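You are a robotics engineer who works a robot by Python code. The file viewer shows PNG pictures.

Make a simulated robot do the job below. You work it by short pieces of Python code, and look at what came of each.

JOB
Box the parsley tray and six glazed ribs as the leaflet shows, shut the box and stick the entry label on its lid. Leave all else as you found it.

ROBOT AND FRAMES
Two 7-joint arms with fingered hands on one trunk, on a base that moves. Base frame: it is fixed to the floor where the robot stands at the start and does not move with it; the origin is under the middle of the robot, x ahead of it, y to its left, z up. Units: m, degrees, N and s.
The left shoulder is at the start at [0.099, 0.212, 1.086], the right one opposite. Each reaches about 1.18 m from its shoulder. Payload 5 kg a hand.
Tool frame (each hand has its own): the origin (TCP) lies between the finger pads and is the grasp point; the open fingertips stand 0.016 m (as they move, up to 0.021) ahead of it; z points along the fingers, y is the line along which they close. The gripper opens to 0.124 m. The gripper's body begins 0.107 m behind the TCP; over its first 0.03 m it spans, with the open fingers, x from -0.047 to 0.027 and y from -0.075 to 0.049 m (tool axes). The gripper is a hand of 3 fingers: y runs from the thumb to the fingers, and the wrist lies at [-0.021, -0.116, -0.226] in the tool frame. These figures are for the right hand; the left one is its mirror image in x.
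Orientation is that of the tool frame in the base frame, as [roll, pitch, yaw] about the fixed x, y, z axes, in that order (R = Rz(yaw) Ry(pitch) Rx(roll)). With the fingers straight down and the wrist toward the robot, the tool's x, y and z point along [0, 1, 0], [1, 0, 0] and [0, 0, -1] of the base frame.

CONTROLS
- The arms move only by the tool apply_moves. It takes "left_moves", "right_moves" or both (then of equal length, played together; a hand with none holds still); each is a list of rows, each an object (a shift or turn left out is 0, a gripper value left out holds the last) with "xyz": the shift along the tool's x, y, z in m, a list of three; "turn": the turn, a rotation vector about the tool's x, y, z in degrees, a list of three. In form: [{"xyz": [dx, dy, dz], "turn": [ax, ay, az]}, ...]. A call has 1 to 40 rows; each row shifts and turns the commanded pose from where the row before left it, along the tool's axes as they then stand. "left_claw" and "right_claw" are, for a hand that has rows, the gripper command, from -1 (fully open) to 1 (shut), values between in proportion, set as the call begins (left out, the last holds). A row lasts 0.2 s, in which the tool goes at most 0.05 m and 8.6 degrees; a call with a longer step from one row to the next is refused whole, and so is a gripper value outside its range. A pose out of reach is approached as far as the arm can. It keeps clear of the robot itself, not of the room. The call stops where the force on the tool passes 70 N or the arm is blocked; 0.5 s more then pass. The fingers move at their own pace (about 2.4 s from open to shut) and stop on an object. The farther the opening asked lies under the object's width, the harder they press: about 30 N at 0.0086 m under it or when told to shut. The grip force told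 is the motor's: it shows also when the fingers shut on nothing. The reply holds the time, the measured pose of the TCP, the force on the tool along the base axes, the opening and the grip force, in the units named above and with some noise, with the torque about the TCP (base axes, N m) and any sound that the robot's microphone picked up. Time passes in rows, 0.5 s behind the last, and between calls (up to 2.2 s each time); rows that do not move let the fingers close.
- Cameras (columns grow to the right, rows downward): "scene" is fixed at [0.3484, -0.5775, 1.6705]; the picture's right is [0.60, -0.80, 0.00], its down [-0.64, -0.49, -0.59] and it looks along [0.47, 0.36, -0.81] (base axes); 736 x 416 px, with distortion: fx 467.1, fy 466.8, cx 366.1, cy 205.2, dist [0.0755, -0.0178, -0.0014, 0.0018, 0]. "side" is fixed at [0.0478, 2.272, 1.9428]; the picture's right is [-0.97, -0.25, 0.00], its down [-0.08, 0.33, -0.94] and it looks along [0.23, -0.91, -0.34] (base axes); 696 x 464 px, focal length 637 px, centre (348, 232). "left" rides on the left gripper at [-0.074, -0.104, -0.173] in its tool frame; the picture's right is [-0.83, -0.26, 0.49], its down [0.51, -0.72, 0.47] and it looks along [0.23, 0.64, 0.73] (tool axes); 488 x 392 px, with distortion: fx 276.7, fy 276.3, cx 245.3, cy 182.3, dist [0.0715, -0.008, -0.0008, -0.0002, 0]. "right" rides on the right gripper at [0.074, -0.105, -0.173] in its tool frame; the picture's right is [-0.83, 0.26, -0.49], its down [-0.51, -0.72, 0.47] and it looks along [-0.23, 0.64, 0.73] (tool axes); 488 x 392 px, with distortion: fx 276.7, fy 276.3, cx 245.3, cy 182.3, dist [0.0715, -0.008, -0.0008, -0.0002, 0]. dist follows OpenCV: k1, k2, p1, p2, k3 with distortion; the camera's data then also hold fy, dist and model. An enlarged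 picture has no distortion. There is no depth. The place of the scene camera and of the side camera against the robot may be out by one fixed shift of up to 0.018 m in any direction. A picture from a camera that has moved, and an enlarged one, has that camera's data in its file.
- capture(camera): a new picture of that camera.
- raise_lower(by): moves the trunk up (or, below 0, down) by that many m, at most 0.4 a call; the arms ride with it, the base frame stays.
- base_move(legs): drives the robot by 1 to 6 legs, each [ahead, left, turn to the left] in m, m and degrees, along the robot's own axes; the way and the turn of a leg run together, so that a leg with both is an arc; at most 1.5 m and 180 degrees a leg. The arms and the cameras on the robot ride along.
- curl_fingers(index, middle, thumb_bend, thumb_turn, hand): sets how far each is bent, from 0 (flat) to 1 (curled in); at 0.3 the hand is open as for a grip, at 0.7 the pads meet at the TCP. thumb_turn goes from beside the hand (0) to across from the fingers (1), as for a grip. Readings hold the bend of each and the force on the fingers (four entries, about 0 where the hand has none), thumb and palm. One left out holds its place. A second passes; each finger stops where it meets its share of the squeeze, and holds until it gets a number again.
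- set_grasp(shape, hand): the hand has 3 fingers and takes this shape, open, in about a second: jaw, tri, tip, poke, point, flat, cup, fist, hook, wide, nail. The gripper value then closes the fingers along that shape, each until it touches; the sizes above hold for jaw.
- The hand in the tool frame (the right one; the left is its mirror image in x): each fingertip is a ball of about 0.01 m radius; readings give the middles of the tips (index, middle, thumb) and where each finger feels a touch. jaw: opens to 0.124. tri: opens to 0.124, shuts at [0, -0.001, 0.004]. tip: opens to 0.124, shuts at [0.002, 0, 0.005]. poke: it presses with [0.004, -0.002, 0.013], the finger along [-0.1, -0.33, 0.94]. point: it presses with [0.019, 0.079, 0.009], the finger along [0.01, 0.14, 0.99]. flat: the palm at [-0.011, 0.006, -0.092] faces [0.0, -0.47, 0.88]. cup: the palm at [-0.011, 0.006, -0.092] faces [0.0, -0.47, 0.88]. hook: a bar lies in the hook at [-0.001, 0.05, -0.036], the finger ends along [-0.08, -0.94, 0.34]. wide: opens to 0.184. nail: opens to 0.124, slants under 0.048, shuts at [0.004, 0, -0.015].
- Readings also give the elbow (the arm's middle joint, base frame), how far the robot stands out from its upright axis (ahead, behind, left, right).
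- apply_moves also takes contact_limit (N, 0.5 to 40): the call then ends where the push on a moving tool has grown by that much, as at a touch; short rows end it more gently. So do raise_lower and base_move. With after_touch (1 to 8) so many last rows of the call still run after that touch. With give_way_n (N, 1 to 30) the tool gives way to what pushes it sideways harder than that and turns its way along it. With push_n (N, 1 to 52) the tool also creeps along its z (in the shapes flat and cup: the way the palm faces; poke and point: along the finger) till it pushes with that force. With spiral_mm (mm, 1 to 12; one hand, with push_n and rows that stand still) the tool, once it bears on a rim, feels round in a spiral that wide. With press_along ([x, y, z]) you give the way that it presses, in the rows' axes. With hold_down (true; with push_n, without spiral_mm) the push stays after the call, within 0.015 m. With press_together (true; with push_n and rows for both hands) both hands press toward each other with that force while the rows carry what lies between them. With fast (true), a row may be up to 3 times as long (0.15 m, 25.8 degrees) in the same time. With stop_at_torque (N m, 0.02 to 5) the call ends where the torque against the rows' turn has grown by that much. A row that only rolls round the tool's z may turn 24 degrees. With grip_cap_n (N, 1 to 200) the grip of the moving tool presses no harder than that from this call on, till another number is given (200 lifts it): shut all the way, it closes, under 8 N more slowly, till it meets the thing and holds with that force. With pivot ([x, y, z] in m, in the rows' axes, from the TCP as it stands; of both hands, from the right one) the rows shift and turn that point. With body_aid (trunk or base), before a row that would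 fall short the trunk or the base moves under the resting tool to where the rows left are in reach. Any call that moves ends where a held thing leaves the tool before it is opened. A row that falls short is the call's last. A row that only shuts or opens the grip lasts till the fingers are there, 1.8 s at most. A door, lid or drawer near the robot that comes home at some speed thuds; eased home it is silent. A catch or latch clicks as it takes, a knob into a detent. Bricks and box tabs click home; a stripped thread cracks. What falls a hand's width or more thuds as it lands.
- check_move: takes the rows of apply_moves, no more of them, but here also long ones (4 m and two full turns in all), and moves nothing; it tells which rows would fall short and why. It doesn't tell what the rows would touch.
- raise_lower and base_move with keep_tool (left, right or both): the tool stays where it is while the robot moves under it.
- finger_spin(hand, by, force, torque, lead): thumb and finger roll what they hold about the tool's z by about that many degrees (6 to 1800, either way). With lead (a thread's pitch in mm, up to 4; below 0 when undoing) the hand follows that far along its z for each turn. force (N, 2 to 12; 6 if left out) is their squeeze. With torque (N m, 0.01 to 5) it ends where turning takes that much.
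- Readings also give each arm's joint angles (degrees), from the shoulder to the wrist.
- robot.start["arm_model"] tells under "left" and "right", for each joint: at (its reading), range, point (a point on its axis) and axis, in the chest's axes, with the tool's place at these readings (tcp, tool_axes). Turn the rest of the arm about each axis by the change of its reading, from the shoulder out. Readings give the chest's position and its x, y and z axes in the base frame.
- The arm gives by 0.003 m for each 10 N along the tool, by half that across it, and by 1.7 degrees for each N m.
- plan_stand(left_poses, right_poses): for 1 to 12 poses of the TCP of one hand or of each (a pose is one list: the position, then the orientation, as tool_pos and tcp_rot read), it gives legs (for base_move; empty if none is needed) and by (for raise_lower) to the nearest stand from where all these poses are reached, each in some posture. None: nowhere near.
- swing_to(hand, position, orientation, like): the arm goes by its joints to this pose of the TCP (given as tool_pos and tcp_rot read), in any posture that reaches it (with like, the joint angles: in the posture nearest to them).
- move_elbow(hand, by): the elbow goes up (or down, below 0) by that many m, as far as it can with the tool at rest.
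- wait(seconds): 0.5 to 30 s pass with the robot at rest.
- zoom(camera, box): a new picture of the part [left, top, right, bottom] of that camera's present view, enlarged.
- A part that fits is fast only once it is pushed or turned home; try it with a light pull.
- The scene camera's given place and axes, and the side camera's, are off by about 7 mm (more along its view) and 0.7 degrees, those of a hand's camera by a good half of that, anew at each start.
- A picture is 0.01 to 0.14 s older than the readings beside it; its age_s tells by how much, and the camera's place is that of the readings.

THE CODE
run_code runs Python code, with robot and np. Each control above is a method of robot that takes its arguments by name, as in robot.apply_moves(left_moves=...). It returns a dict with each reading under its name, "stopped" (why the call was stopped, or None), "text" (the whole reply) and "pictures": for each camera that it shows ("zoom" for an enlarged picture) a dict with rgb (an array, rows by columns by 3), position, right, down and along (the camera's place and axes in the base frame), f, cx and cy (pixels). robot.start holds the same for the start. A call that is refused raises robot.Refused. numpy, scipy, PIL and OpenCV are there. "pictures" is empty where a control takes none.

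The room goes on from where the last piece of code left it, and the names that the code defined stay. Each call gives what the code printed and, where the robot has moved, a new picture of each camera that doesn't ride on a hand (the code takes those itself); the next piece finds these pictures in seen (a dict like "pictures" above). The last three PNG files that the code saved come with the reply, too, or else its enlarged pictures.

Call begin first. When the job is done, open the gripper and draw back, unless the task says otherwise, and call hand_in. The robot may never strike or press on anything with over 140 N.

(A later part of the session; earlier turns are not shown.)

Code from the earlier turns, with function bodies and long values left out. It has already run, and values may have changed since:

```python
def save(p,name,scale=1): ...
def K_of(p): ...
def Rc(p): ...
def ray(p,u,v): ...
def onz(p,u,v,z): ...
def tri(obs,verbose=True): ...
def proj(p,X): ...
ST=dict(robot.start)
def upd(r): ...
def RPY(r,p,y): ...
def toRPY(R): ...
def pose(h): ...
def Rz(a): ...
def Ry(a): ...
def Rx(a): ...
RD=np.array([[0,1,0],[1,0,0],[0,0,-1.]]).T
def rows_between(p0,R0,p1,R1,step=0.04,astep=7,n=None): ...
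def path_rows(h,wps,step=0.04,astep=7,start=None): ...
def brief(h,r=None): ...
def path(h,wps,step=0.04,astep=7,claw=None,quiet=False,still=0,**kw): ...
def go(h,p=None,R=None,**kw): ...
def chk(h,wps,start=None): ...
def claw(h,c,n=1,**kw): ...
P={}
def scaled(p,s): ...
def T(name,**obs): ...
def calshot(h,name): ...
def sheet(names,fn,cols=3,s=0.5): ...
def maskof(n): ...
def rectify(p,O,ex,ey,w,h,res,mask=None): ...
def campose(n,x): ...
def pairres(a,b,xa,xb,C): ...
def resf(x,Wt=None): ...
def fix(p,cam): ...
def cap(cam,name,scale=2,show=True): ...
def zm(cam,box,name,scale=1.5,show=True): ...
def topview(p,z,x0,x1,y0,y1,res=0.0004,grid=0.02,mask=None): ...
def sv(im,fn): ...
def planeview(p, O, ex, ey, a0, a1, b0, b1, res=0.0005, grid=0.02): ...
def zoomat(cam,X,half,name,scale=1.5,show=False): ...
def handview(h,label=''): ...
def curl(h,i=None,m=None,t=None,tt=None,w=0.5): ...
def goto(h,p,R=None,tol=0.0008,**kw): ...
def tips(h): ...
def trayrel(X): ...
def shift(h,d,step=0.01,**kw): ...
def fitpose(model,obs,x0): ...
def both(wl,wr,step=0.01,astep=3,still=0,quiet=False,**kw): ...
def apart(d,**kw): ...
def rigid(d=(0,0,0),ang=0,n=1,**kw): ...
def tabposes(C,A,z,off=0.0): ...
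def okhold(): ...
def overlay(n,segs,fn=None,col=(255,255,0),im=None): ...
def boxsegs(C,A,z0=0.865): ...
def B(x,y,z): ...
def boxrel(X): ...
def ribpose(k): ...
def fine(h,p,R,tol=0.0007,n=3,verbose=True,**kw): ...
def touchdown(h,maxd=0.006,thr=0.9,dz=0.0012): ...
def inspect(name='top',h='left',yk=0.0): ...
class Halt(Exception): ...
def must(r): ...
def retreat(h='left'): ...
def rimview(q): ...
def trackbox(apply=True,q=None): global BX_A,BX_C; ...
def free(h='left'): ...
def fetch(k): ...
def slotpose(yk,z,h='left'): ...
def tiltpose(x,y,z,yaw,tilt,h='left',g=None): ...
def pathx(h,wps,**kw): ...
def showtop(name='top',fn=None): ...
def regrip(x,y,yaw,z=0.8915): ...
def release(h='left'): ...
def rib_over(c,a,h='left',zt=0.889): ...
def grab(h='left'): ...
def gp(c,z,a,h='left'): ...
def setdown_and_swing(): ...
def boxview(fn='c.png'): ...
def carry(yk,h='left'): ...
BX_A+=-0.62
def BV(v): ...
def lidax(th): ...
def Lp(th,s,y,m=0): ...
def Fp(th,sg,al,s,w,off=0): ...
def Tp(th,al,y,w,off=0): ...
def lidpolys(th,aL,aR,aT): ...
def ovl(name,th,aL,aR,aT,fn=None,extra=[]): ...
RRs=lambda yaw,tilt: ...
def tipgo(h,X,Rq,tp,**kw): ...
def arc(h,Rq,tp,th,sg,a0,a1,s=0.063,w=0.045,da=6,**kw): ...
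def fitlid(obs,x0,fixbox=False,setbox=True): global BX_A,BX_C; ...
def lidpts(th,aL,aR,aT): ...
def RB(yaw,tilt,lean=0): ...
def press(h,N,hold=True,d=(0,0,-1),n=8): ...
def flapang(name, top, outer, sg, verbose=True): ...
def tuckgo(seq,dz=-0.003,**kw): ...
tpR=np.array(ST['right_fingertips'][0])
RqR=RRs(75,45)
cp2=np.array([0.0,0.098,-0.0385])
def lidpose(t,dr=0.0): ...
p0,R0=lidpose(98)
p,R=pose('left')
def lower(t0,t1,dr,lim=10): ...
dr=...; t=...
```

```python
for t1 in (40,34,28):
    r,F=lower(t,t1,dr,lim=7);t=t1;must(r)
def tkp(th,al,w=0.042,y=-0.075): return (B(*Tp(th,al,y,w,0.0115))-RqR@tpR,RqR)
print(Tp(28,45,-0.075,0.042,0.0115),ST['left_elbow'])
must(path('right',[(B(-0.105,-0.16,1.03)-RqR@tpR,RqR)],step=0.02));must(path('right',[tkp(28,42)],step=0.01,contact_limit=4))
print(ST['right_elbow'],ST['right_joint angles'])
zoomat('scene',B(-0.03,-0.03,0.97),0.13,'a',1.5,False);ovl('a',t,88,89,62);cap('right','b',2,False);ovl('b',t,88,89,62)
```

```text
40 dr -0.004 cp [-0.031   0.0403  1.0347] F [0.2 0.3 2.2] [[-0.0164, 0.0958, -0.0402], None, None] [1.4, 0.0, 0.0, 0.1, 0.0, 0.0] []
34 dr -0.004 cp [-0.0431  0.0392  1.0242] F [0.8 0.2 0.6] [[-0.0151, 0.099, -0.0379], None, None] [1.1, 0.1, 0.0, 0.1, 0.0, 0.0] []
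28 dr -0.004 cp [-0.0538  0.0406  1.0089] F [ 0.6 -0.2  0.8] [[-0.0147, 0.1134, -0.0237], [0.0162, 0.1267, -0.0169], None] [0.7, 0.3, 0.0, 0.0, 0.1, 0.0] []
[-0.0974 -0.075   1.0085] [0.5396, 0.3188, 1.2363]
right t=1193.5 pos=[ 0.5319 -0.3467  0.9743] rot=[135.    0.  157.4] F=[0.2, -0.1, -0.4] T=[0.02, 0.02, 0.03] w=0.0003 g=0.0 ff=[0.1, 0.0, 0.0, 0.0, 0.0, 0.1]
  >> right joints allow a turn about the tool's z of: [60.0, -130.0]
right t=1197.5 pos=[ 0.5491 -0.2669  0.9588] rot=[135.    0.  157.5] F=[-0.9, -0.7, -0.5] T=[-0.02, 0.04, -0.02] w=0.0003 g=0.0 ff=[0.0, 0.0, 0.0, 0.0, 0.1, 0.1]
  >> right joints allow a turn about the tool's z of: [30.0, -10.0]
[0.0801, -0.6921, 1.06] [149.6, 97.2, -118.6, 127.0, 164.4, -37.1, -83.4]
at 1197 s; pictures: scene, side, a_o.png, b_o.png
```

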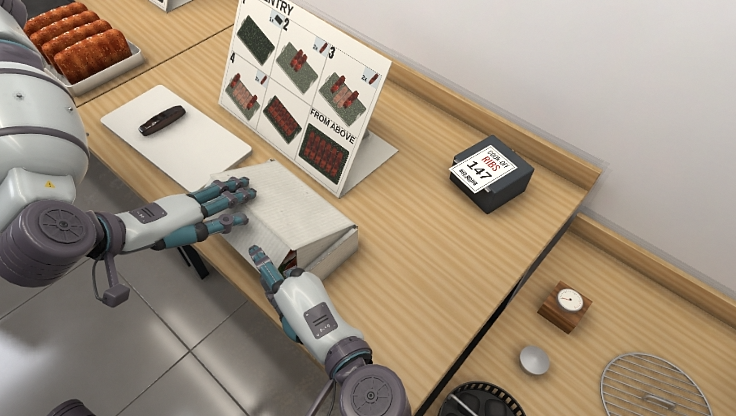

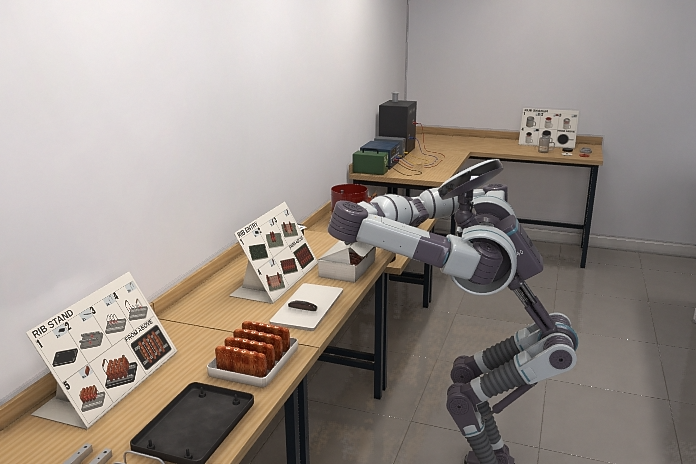

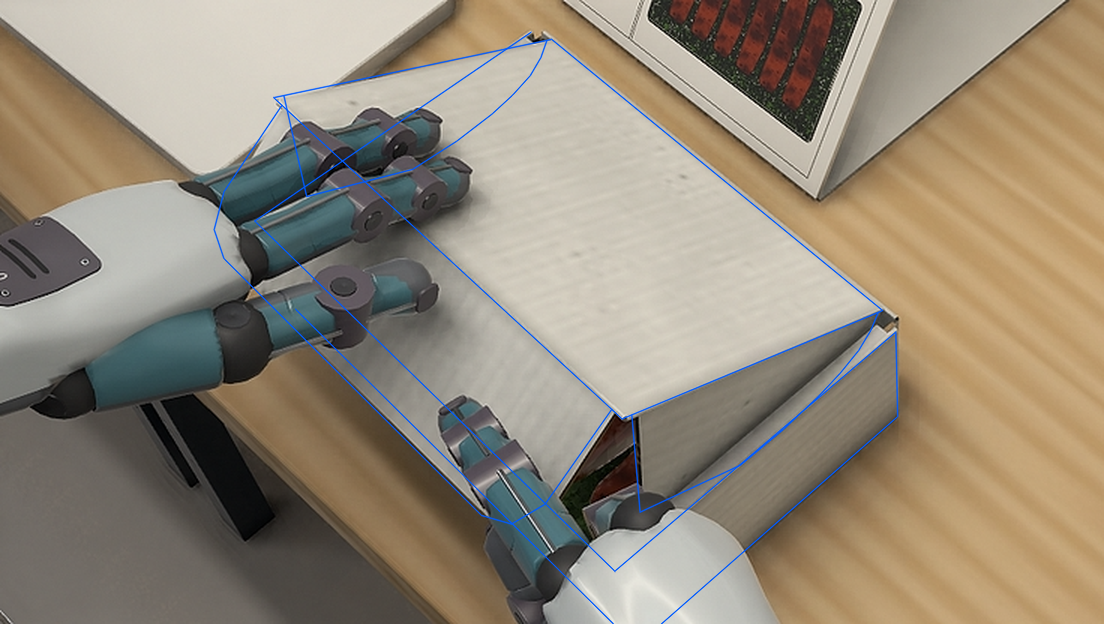

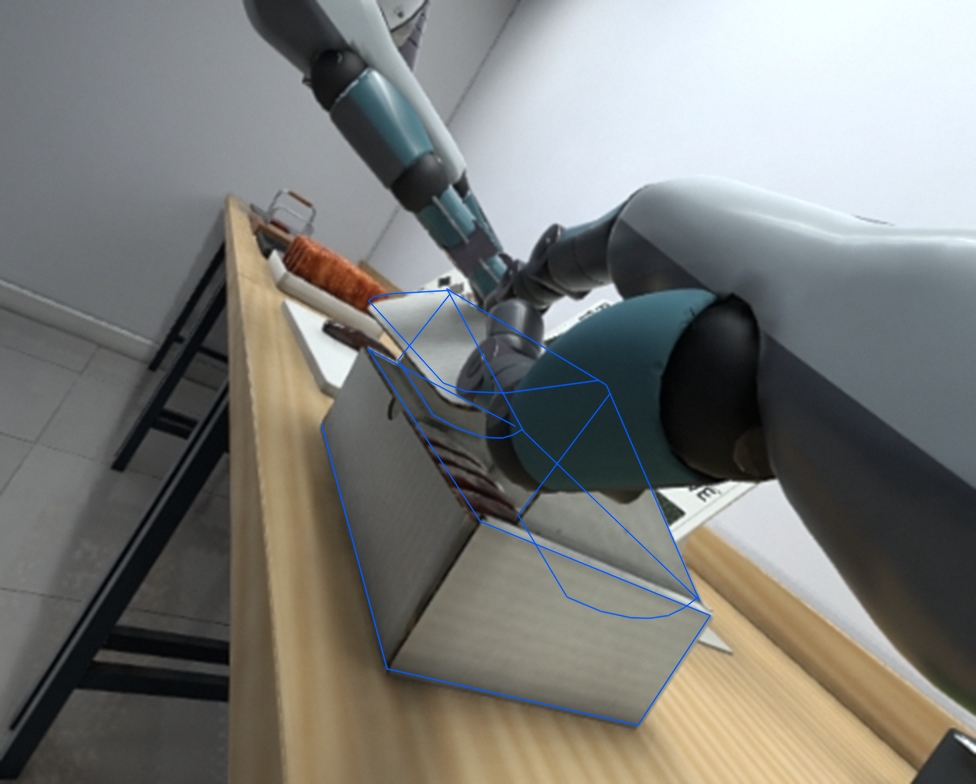

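```python
must(path('right',[(B(-0.105,-0.16,1.03)-RqR@tpR,RqR),(B(0.0,-0.25,1.10)-RqR@tpR,RqR)],step=0.02))
r=upd(robot.set_grasp(shape='jaw',hand='right'));claw('right',-0.5,3);upd(robot.wait(seconds=0.8))
ft=np.array(ST['right_fingertips']);mid=(ft[0]+ft[2])/2;print(ft)
Rb=Rz(BX_A)@Ry(8)@Rz(90)@RD
v=Rz(-BX_A)@Rb@(ft[0]-ft[2]);Rb=Rz(np.degrees(np.arctan2(v[0],v[1])))@Rb;print(Rz(-BX_A)@Rb@(ft[0]-ft[2]))
wp=[(B(0.09,-0.20,1.06)-Rb@mid,Rb),(B(0.10,-0.02,1.03)-Rb@mid,Rb),(B(0.106,-0.01,0.918)-Rb@mid,Rb),(B(0.092,-0.01,0.918)-Rb@mid,Rb)]
r=chk('right',wp);print(ST['right_joint angles'])
print(onz(P['a'],820,198,0.867))
```

```text
right t=1200.4 pos=[ 0.6075 -0.4301  1.031 ] rot=[135.    0.  157.9] F=[-0.2, 0.4, -0.2] T=[-0.05, 0.03, 0.0] w=0.0003 g=0.0 ff=[0.0, 0.0, 0.0, 0.1, 0.0, 0.0]
  >> right hand out of reach, approached as far as the arm can: row 12 (row 12: joint 1, 5 at its end (1 is at the shoulder); short by 0.008 m and 0.0 degrees)
  >> right joints allow a turn about the tool's z of: [210.0, 0.0]
right t=1203.1 pos=[ 0.6075 -0.4302  1.031 ] rot=[135.    0.  157.9] F=[0.4, -0.1, -0.1] T=[0.02, 0.03, -0.04] w=0.0923 g=0.0 ff=[0.0, 0.0, 0.1, 0.1, 0.0, 0.0]
  >> right joints allow a turn about the tool's z of: [210.0, 0.0]
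[[ 0.0088  0.0561  0.0053]
 [-0.015   0.0574  0.0051]
 [-0.0007 -0.0574  0.0042]]
[0.     0.1139 0.0002]
every row is in reach
right fingertips at the last pose, as now bent (base frame): [[0.757, -0.111, 0.919], [0.781, -0.116, 0.916], [0.742, -0.224, 0.92]]
[163.4, 95.7, -120.7, 103.3, 165.0, -61.1, -77.6]
[ 0.7988 -0.1728  0.867 ]
at 1204 s; pictures: scene, side
```

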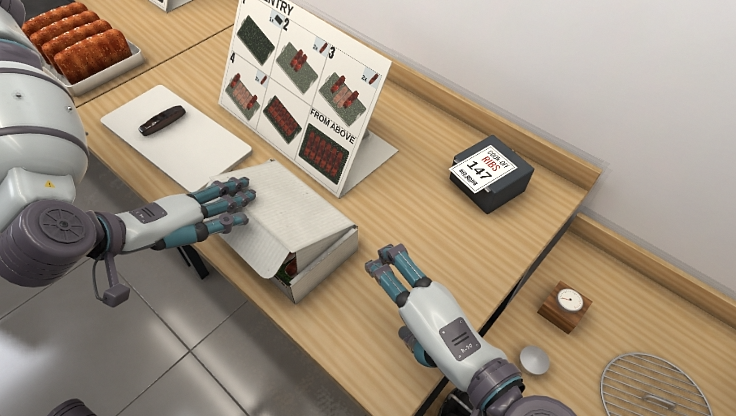

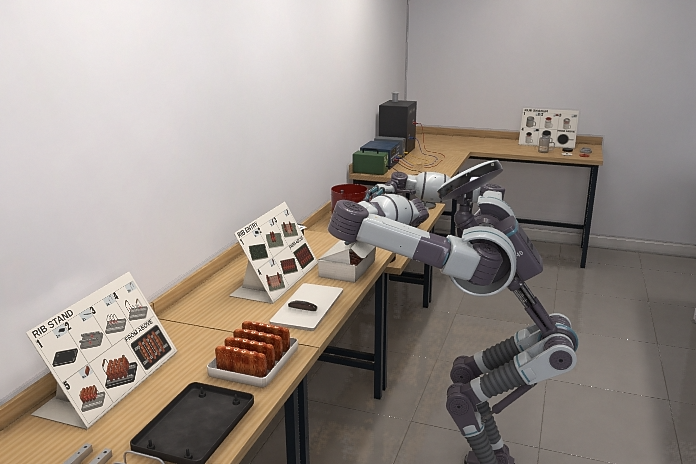

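```python
r=must(path('right',wp[:2]));print(ST['right_joint angles'],ST['right_elbow'])
assert np.linalg.norm(pose('right')[0]-wp[1][0])<0.01
must(path('right',[(B(0.104,-0.01,0.918)-Rb@mid,Rb)],step=0.01,contact_limit=4))
must(path('right',[(B(0.095,-0.01,0.918)-Rb@mid,Rb)],step=0.003,contact_limit=4))
print([boxrel(q) for q in tips('right')],ST['right_finger forces'],ST['left_finger forces'])
zoomat('scene',B(0.03,-0.03,0.97),0.15,'a',1.5,False);ovl('a',t,88,89,62);zoomat('side',B(0.05,0.0,0.97),0.15,'d',1.5,True)
```

```text
right t=1206.8 pos=[ 0.7616 -0.1783  1.0346] rot=[-179.7   -8.   167.5] F=[-0.4, 0.3, 0.9] T=[0.01, 0.0, -0.02] w=0.0921 g=0.1 ff=[0.0, 0.1, 0.1, 0.0, 0.0, 0.0]
  >> right joints allow a turn about the tool's z of: [220.0, -100.0]
[145.6, 48.6, -97.7, 87.2, 131.2, -73.2, -38.7] [0.425, -0.548, 1.1909]
right t=1211.7 pos=[ 0.7662 -0.1679  0.9227] rot=[179.8  -7.7 168. ] F=[0.3, -0.8, -0.4] T=[0.02, 0.01, -0.02] w=0.0921 g=0.1 ff=[0.0, 0.0, 0.0, 0.1, 0.0, 0.1]
  >> right joints allow a turn about the tool's z of: [220.0, -130.0]
right t=1212.9 pos=[ 0.7572 -0.1698  0.923 ] rot=[179.8  -8.5 167.4] F=[0.8, -0.5, 0.8] T=[0.02, 0.01, 0.02] w=0.092 g=0.1 ff=[0.1, 0.1, 0.1, 0.0, 0.7, 0.0]
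  >> right joints allow a turn about the tool's z of: [220.0, -130.0]
[array([0.0953, 0.0452, 0.9193]), array([0.1189, 0.0444, 0.9159]), array([ 0.0954, -0.0682,  0.9198])] [0.1, 0.1, 0.1, 0.0, 0.7, 0.0] [1.1, 0.0, 0.0, 0.0, 0.0, 0.0]
at 1213 s; pictures: scene, side, a_o.png, d.png
```

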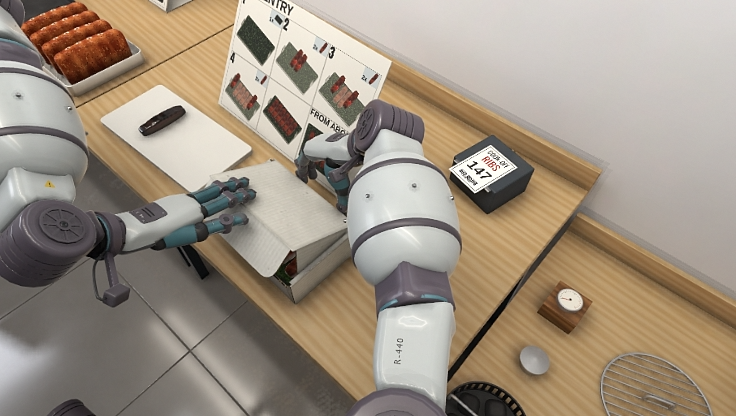

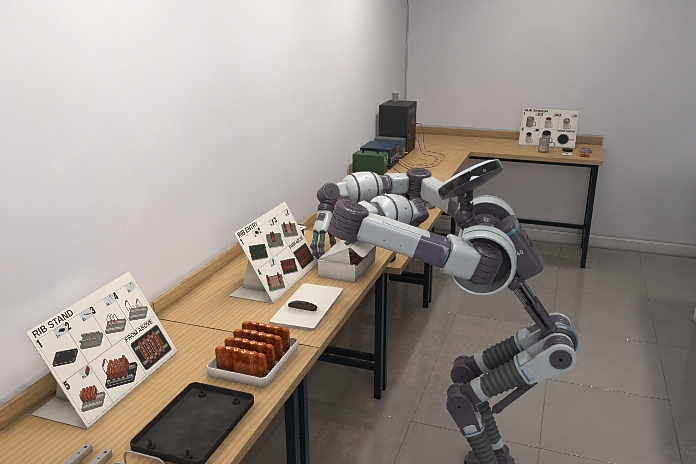

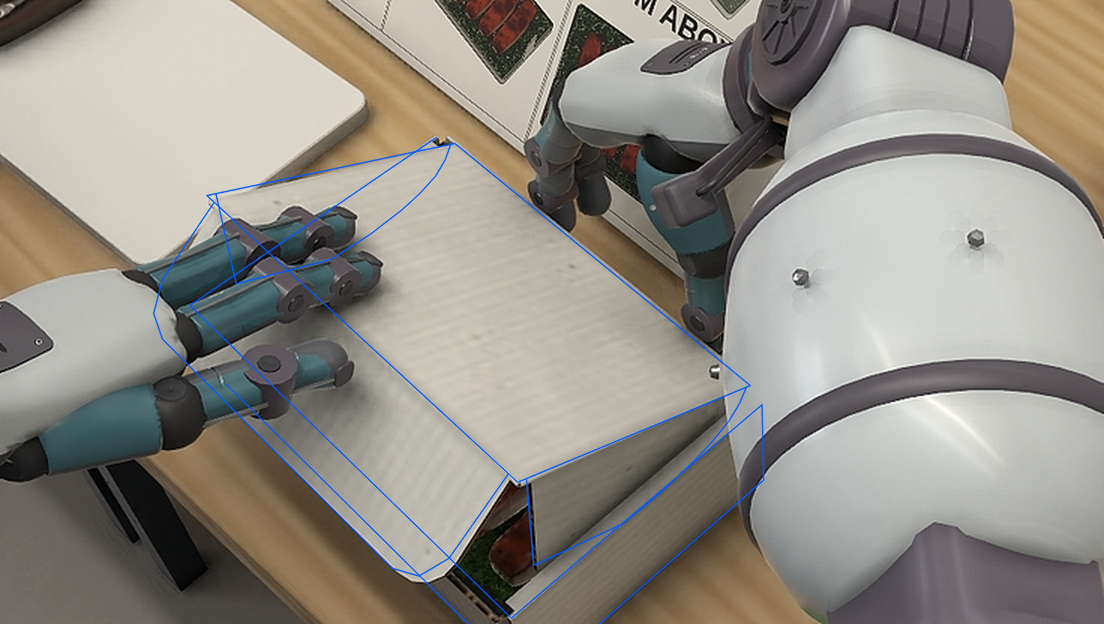

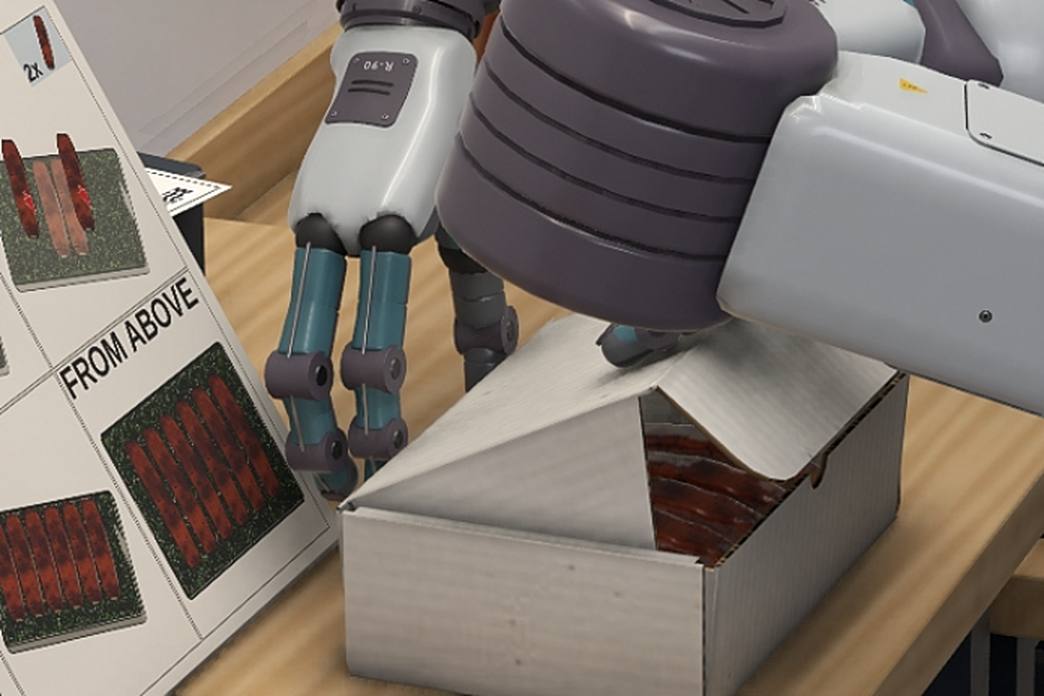

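```python
must(path('left',[lidpose(a,0.0) for a in (34,40,46,52,58)],step=0.008))
must(shift('left',BV([-0.03,0.0,0.07]),step=0.02))
Rj=RRs(0,3)
must(go('left',B(-0.06,0.01,1.12),Rj))
r=upd(robot.set_grasp(shape='jaw',hand='left'));claw('left',-0.15,3);upd(robot.wait(seconds=1.0));print(ST['left_fingertips'],ST['left_elbow'])
zoomat('scene',B(0.0,0.0,0.99),0.15,'a',1.5,False);ovl('a',50,88,89,60);cap('left','c',2,False);ovl('c',50,88,89,60)
```

```text
left t=1216.2 pos=[ 0.5834 -0.1069  1.0014] rot=[160.8  -0.2  90.5] F=[-0.7, -0.2, 0.5] T=[-0.01, -0.02, 0.01] w=0.119 g=0.0 ff=[0.1, 0.1, 0.0, 0.0, 0.0, 0.0]
  >> left joints allow a turn about the tool's z of: [270.0, -60.0]
left t=1217.6 pos=[ 0.5544 -0.1028  1.0704] rot=[160.7  -0.1  90.5] F=[0.2, 0.9, 0.0] T=[0.02, -0.02, 0.01] w=0.119 g=0.1 ff=[0.1, 0.0, 0.1, 0.1, 0.1, 0.1]
  >> left joints allow a turn about the tool's z of: [270.0, -60.0]
left t=1218.7 pos=[ 0.6039 -0.1282  1.1199] rot=[176.8  -0.2  82.4] F=[-0.5, 0.5, 0.1] T=[-0.01, 0.0, 0.0] w=0.119 g=0.1 ff=[0.0, 0.0, 0.1, 0.0, 0.1, 0.1]
  >> left joints allow a turn about the tool's z of: [230.0, -100.0]
left t=1222.0 pos=[ 0.6041 -0.1284  1.1198] rot=[176.6   0.   82.6] F=[-0.6, -0.5, 0.7] T=[0.05, 0.03, 0.0] w=0.071 g=0.0 ff=[0.0, 0.1, 0.0, 0.0, 0.0, 0.0]
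  >> left joints allow a turn about the tool's z of: [230.0, -100.0]
[[-0.0076, 0.0449, 0.0049], [0.0148, 0.0449, 0.0054], [-0.0005, -0.046, 0.0043]] [0.5065, 0.3493, 1.2856]
at 1223 s; pictures: scene, side, a_o.png, c_o.png
```

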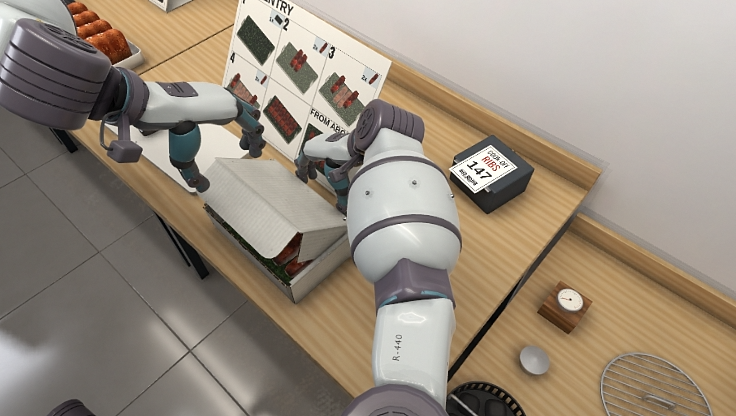

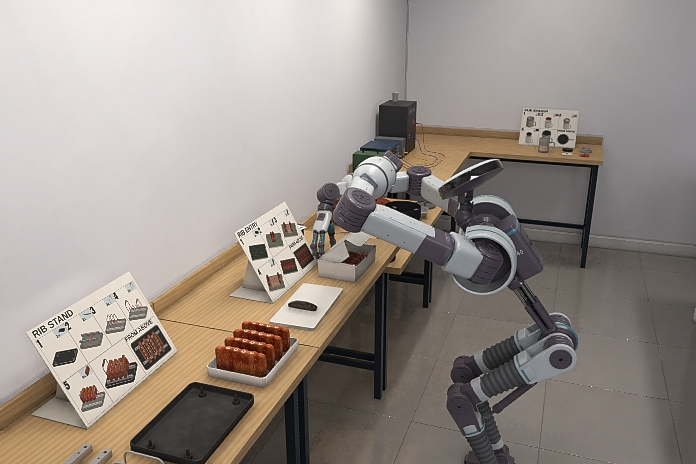

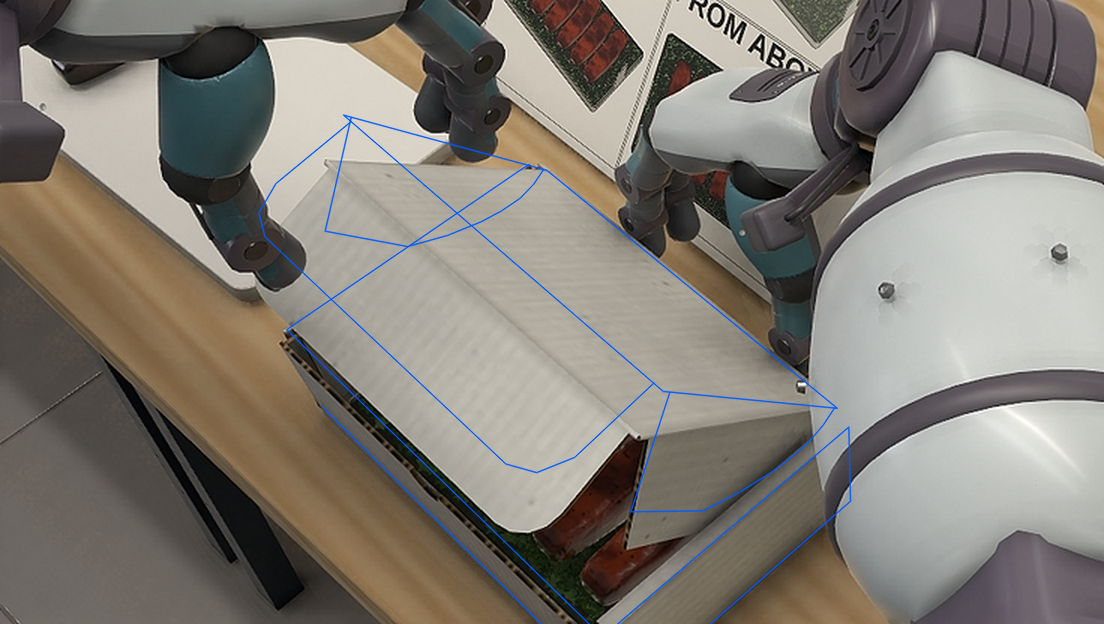

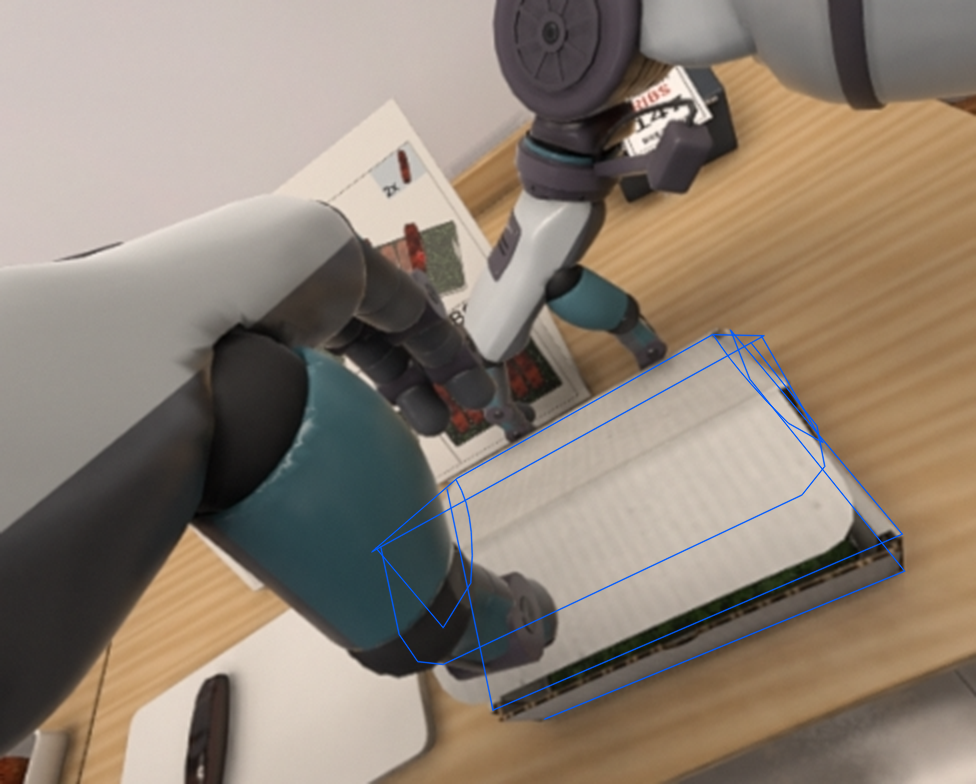

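```python
from scipy.optimize import brentq
fl=np.array(ST['left_fingertips']);tT=fl[2];tF=(fl[0]+fl[1])/2;Dd=np.hypot(*(tF-tT)[1:]);a_t=np.degrees(np.arctan2(-(tF-tT)[2],(tF-tT)[1]))
def jawpose(th,al,w=0.040,y=0.0,lift=0.0):
    X=Tp(th,al,y,w,0.0115)
    s=brentq(lambda s:np.linalg.norm(Lp(th,s,y,-0.0115-lift)-X)-Dd,0.02,0.15);Fq=Lp(th,s,y,-0.0115-lift)
    tilt=np.degrees(np.arctan2(Fq[2]-X[2],Fq[0]-X[0]))-a_t;Rq=RRs(0,tilt)
    return (B(*X)-Rq@tT,Rq)
seq=[(40,58),(35,66),(30,76),(28,88),(28,100)]
p0,R0=jawpose(41,56)
r=chk('left',[(p0+[0,0,0.03],R0)]+[jawpose(*q) for q in seq]+[jawpose(20,99,0.036)])
def rep(r):
    print('L F',(Rz(-BX_A)@np.array(ST.get('left_mean force') or ST['left_force'])).round(1),ST['left_finger forces'],'R',ST['right_force'],ST['right_finger forces'],'thumb',boxrel(tips('left')[2]),[l for l in r['text'].split('\n') if 'sound' in l or 'click' in l or 'heard' in l])
if r['text'].startswith('every'):
    must(go('left',p0+[0,0,0.02],R0));must(go('left',p0,R0,step=0.005,contact_limit=5))
    for q in seq:
        r=must(path('left',[jawpose(*q)],step=0.004,astep=3,contact_limit=7,still=3,quiet=True));rep(r)
    zoomat('scene',B(-0.03,0.0,0.97),0.13,'a',1.5,False);ovl('a',28,88,89,100);zoomat('side',B(-0.05,0.1,0.96),0.08,'d',1.5,False);ovl('d',28,88,89,100);cap('left','c',2,True)
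```

```text
every row is in reach
left fingertips at the last pose, as now bent (base frame): [[0.664, -0.152, 0.977], [0.667, -0.129, 0.977], [0.576, -0.133, 0.958]]
left t=1224.1 pos=[ 0.6279 -0.1416  1.0522] rot=[-164.     0.2   82.7] F=[0.4, -0.1, -1.0] T=[0.02, -0.04, -0.01] w=0.072 g=0.0 ff=[0.0, 0.0, 0.0, 0.0, 0.1, 0.0]
  >> left joints allow a turn about the tool's z of: [180.0, -110.0]
left t=1225.5 pos=[ 0.6306 -0.1377  1.0316] rot=[-164.5   -0.3   82.5] F=[0.2, 0.7, -0.5] T=[-0.02, 0.0, 0.01] w=0.072 g=0.0 ff=[0.1, 0.0, 0.0, 0.0, 0.0, 0.0]
  >> left joints allow a turn about the tool's z of: [180.0, -130.0]
L F [ 0.3 -0.3  0.3] [0.0, 0.3, 0.1, 0.0, 0.0, 0.0] R [-0.8, 1.4, 0.2] [0.0, 0.1, 0.1, 0.0, 0.0, 0.0] thumb [-0.0773 -0.0012  1.0359] []
L F [ 0.2 -0.2  0.4] [0.0, 0.8, 0.0, 0.0, 0.1, 0.0] R [-0.9, 0.7, 0.0] [0.1, 0.1, 0.1, 0.0, 0.1, 0.1] thumb [-0.0853  0.0012  1.0145] []
L F [-0.9  0.1  0.8] [0.0, 0.0, 0.1, 0.0, 1.3, 0.0] R [-0.6, 0.9, -0.3] [0.0, 0.0, 0.1, 0.0, 0.0, 0.1] thumb [-0.0904 -0.0005  0.995 ] []
L F [-2.4  0.   1.3] [0.1, 0.0, 0.1, 0.1, 2.6, 0.0] R [1.1, -0.6, 0.9] [0.2, 0.0, 0.0, 0.1, 1.3, 0.0] thumb [-0.083   0.0018  0.983 ] []
L F [-3.6 -0.2  1.7] [0.0, 0.0, 0.0, 0.1, 3.7, 0.1] R [3.0, -1.0, 1.7] [0.2, 0.0, 0.0, 0.0, 2.4, 0.0] thumb [-0.0794  0.0011  0.9757] []
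at 1233 s; pictures: scene, side, a_o.png, d_o.png, c.png
```

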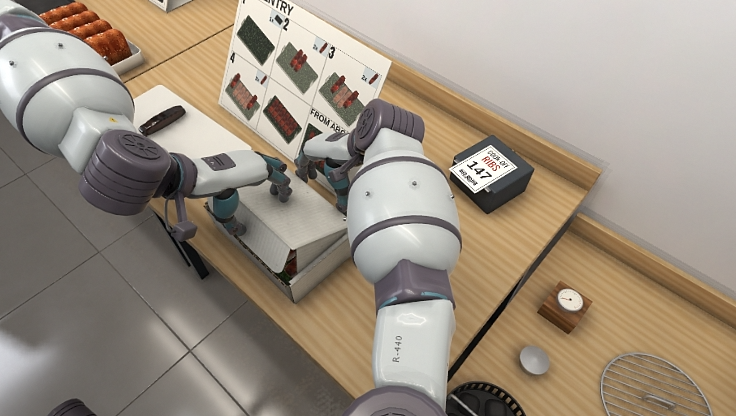

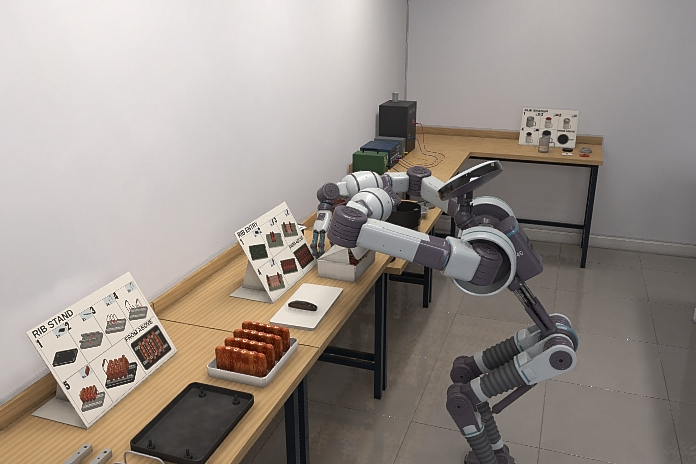

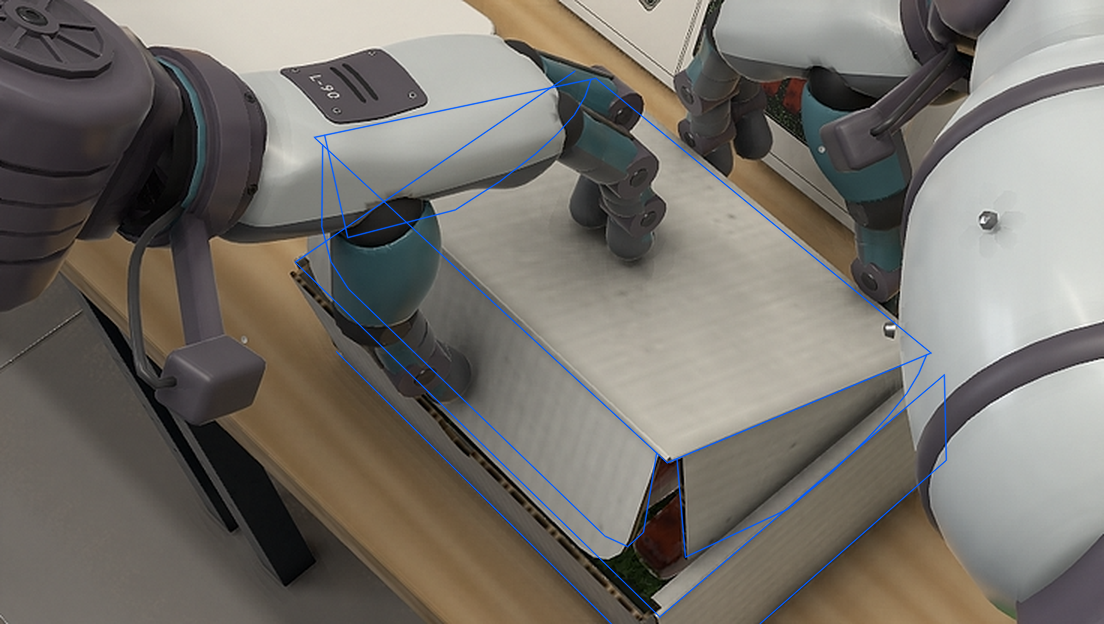

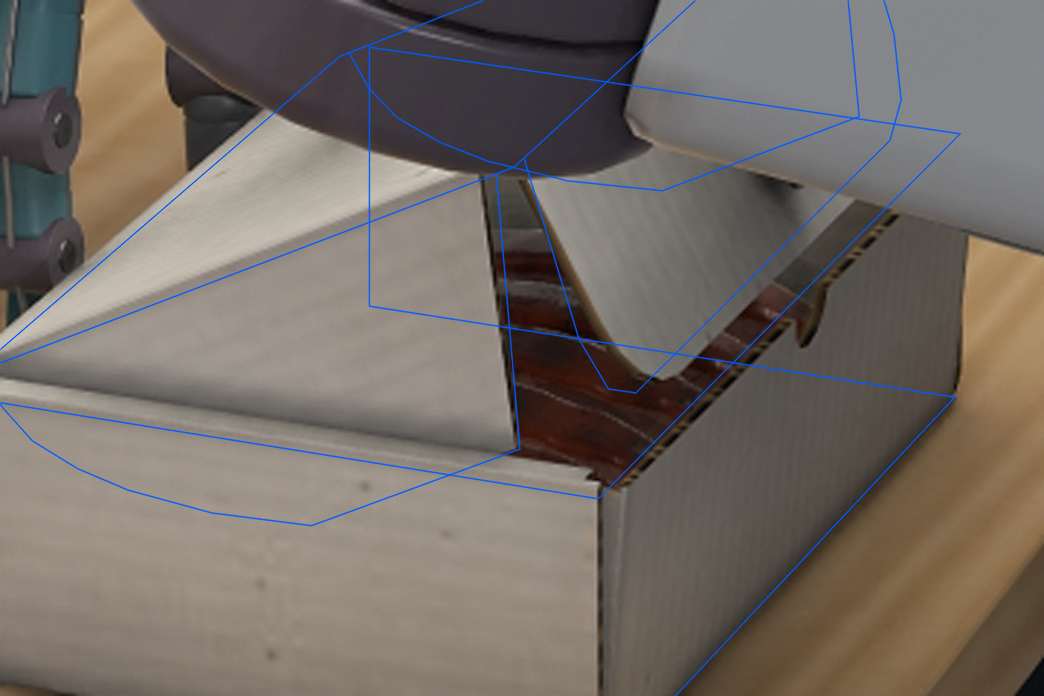

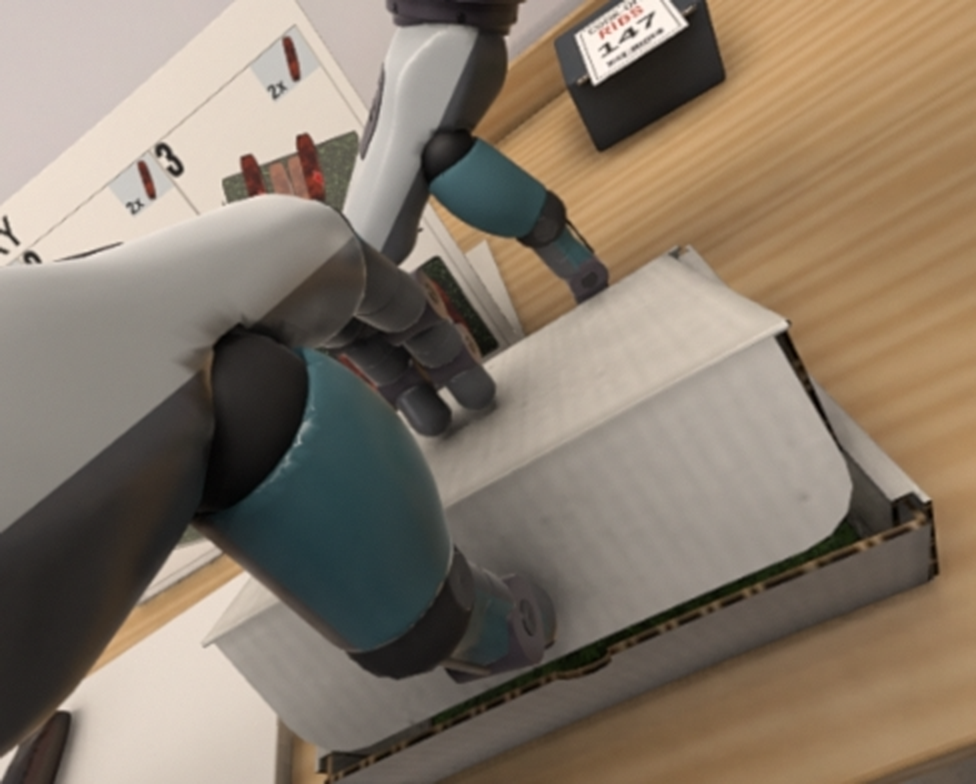

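```python
for q in [(28,107),(25.5,107)]:
    r=must(path('left',[jawpose(*q)],step=0.003,astep=3,contact_limit=6,still=3,quiet=True));rep(r)
zoomat('scene',B(-0.07,-0.06,0.95),0.06,'a',1.2,False);ovl('a',25.5,88,89,100);zoomat('side',B(-0.07,0.1,0.95),0.06,'d',1.2,True);zoomat('left',B(-0.075,-0.07,0.945),0.05,'c',1.5,True)
```

```text
L F [-3.8  0.6  1.3] [0.1, 0.0, 0.1, 0.0, 4.3, 0.1] R [1.4, 0.4, 0.1] [0.3, 0.1, 0.0, 0.1, 1.0, 0.1] thumb [-0.0733 -0.0004  0.9717] []
L F [-3.7  1.4  1.7] [0.0, 0.0, 0.0, 0.0, 4.0, 0.1] R [1.5, 2.1, 0.0] [0.2, 0.0, 0.0, 0.1, 1.0, 0.1] thumb [-0.0721  0.0007  0.9664] []
at 1236 s; pictures: scene, side, a_o.png, d.png, c.png
```

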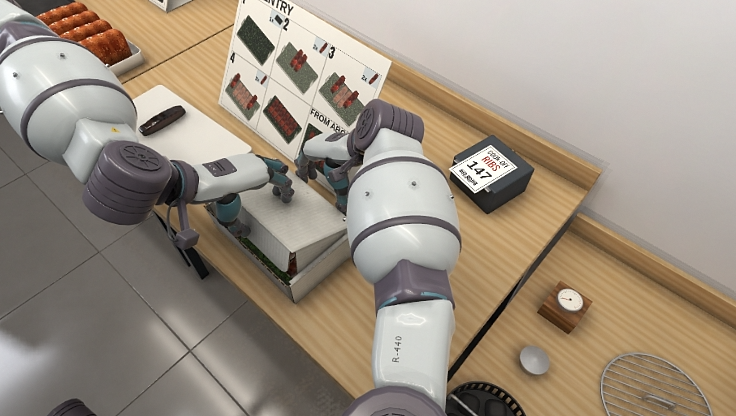

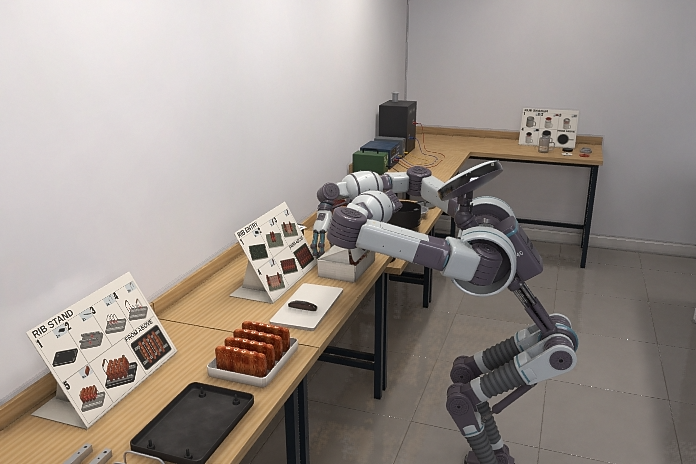

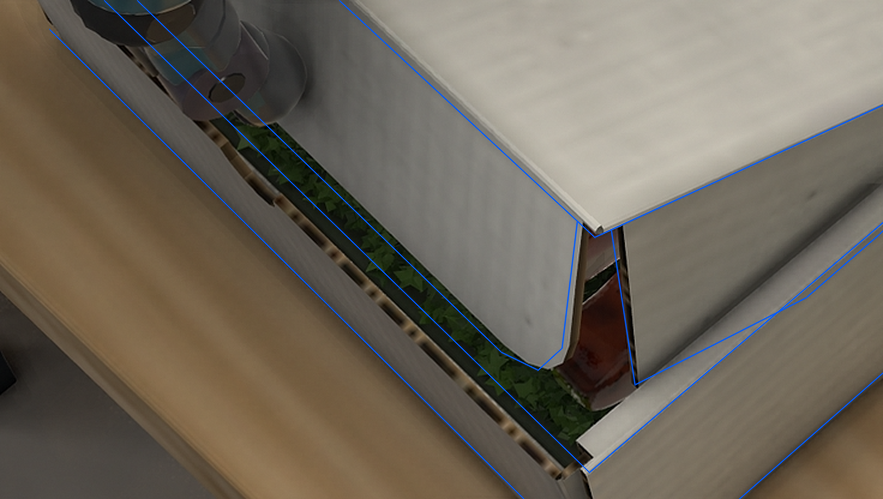

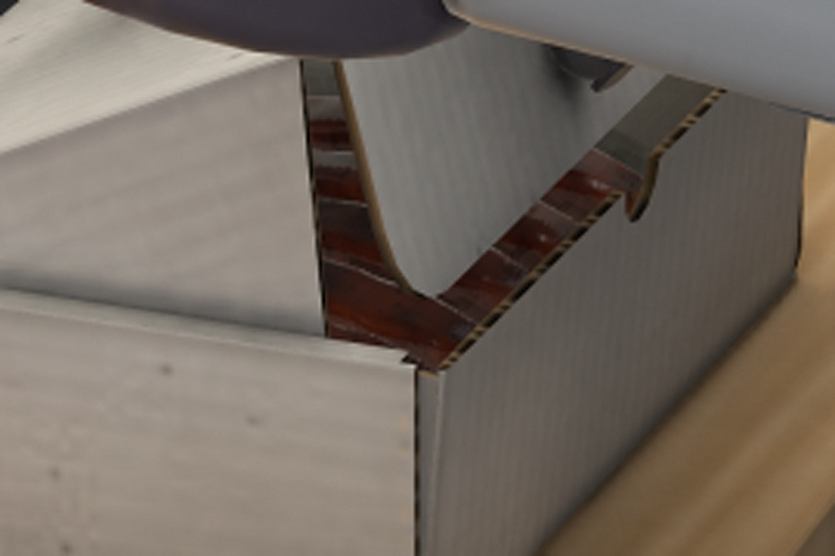

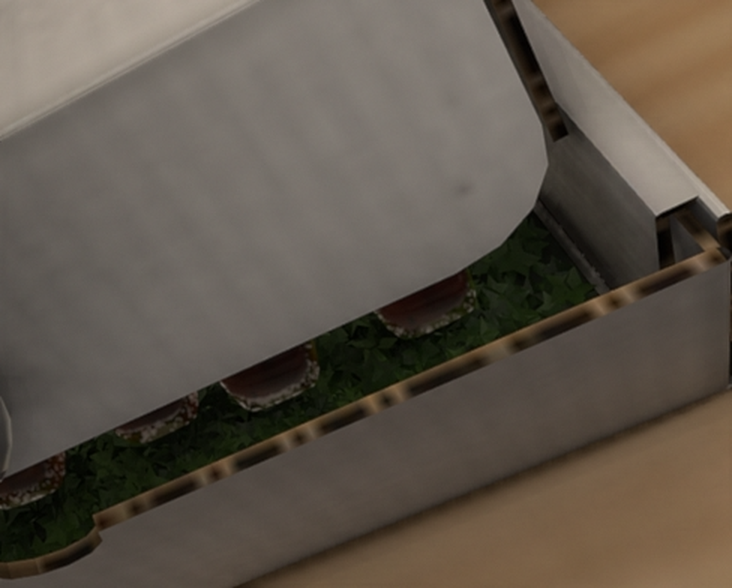

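```python
for q in [(23,106),(20,105)]:
    r=must(path('left',[jawpose(*q)],step=0.003,astep=3,contact_limit=5,still=3,quiet=True));rep(r)
zoomat('scene',B(-0.07,-0.06,0.95),0.06,'a',1.2,False);ovl('a',20.5,88,89,99);zoomat('side',B(-0.07,0.1,0.95),0.06,'d',1.2,True);zoomat('left',B(-0.075,-0.05,0.945),0.06,'c',1.5,True)
```

```text
L F [-2.2  0.3  1.3] [0.0, 0.0, 0.0, 0.1, 2.4, 0.0] R [1.1, 0.5, 0.0] [0.2, 0.0, 0.1, 0.0, 0.8, 0.0] thumb [-0.0755  0.0006  0.9595] []
L F [-2.3  0.7  1.3] [0.1, 0.1, 0.0, 0.0, 2.3, 0.0] R [1.5, 0.4, 0.9] [0.1, 0.0, 0.0, 0.0, 0.9, 0.1] thumb [-0.0809  0.001   0.9529] []
at 1239 s; pictures: scene, side, a_o.png, d.png, c.png
```

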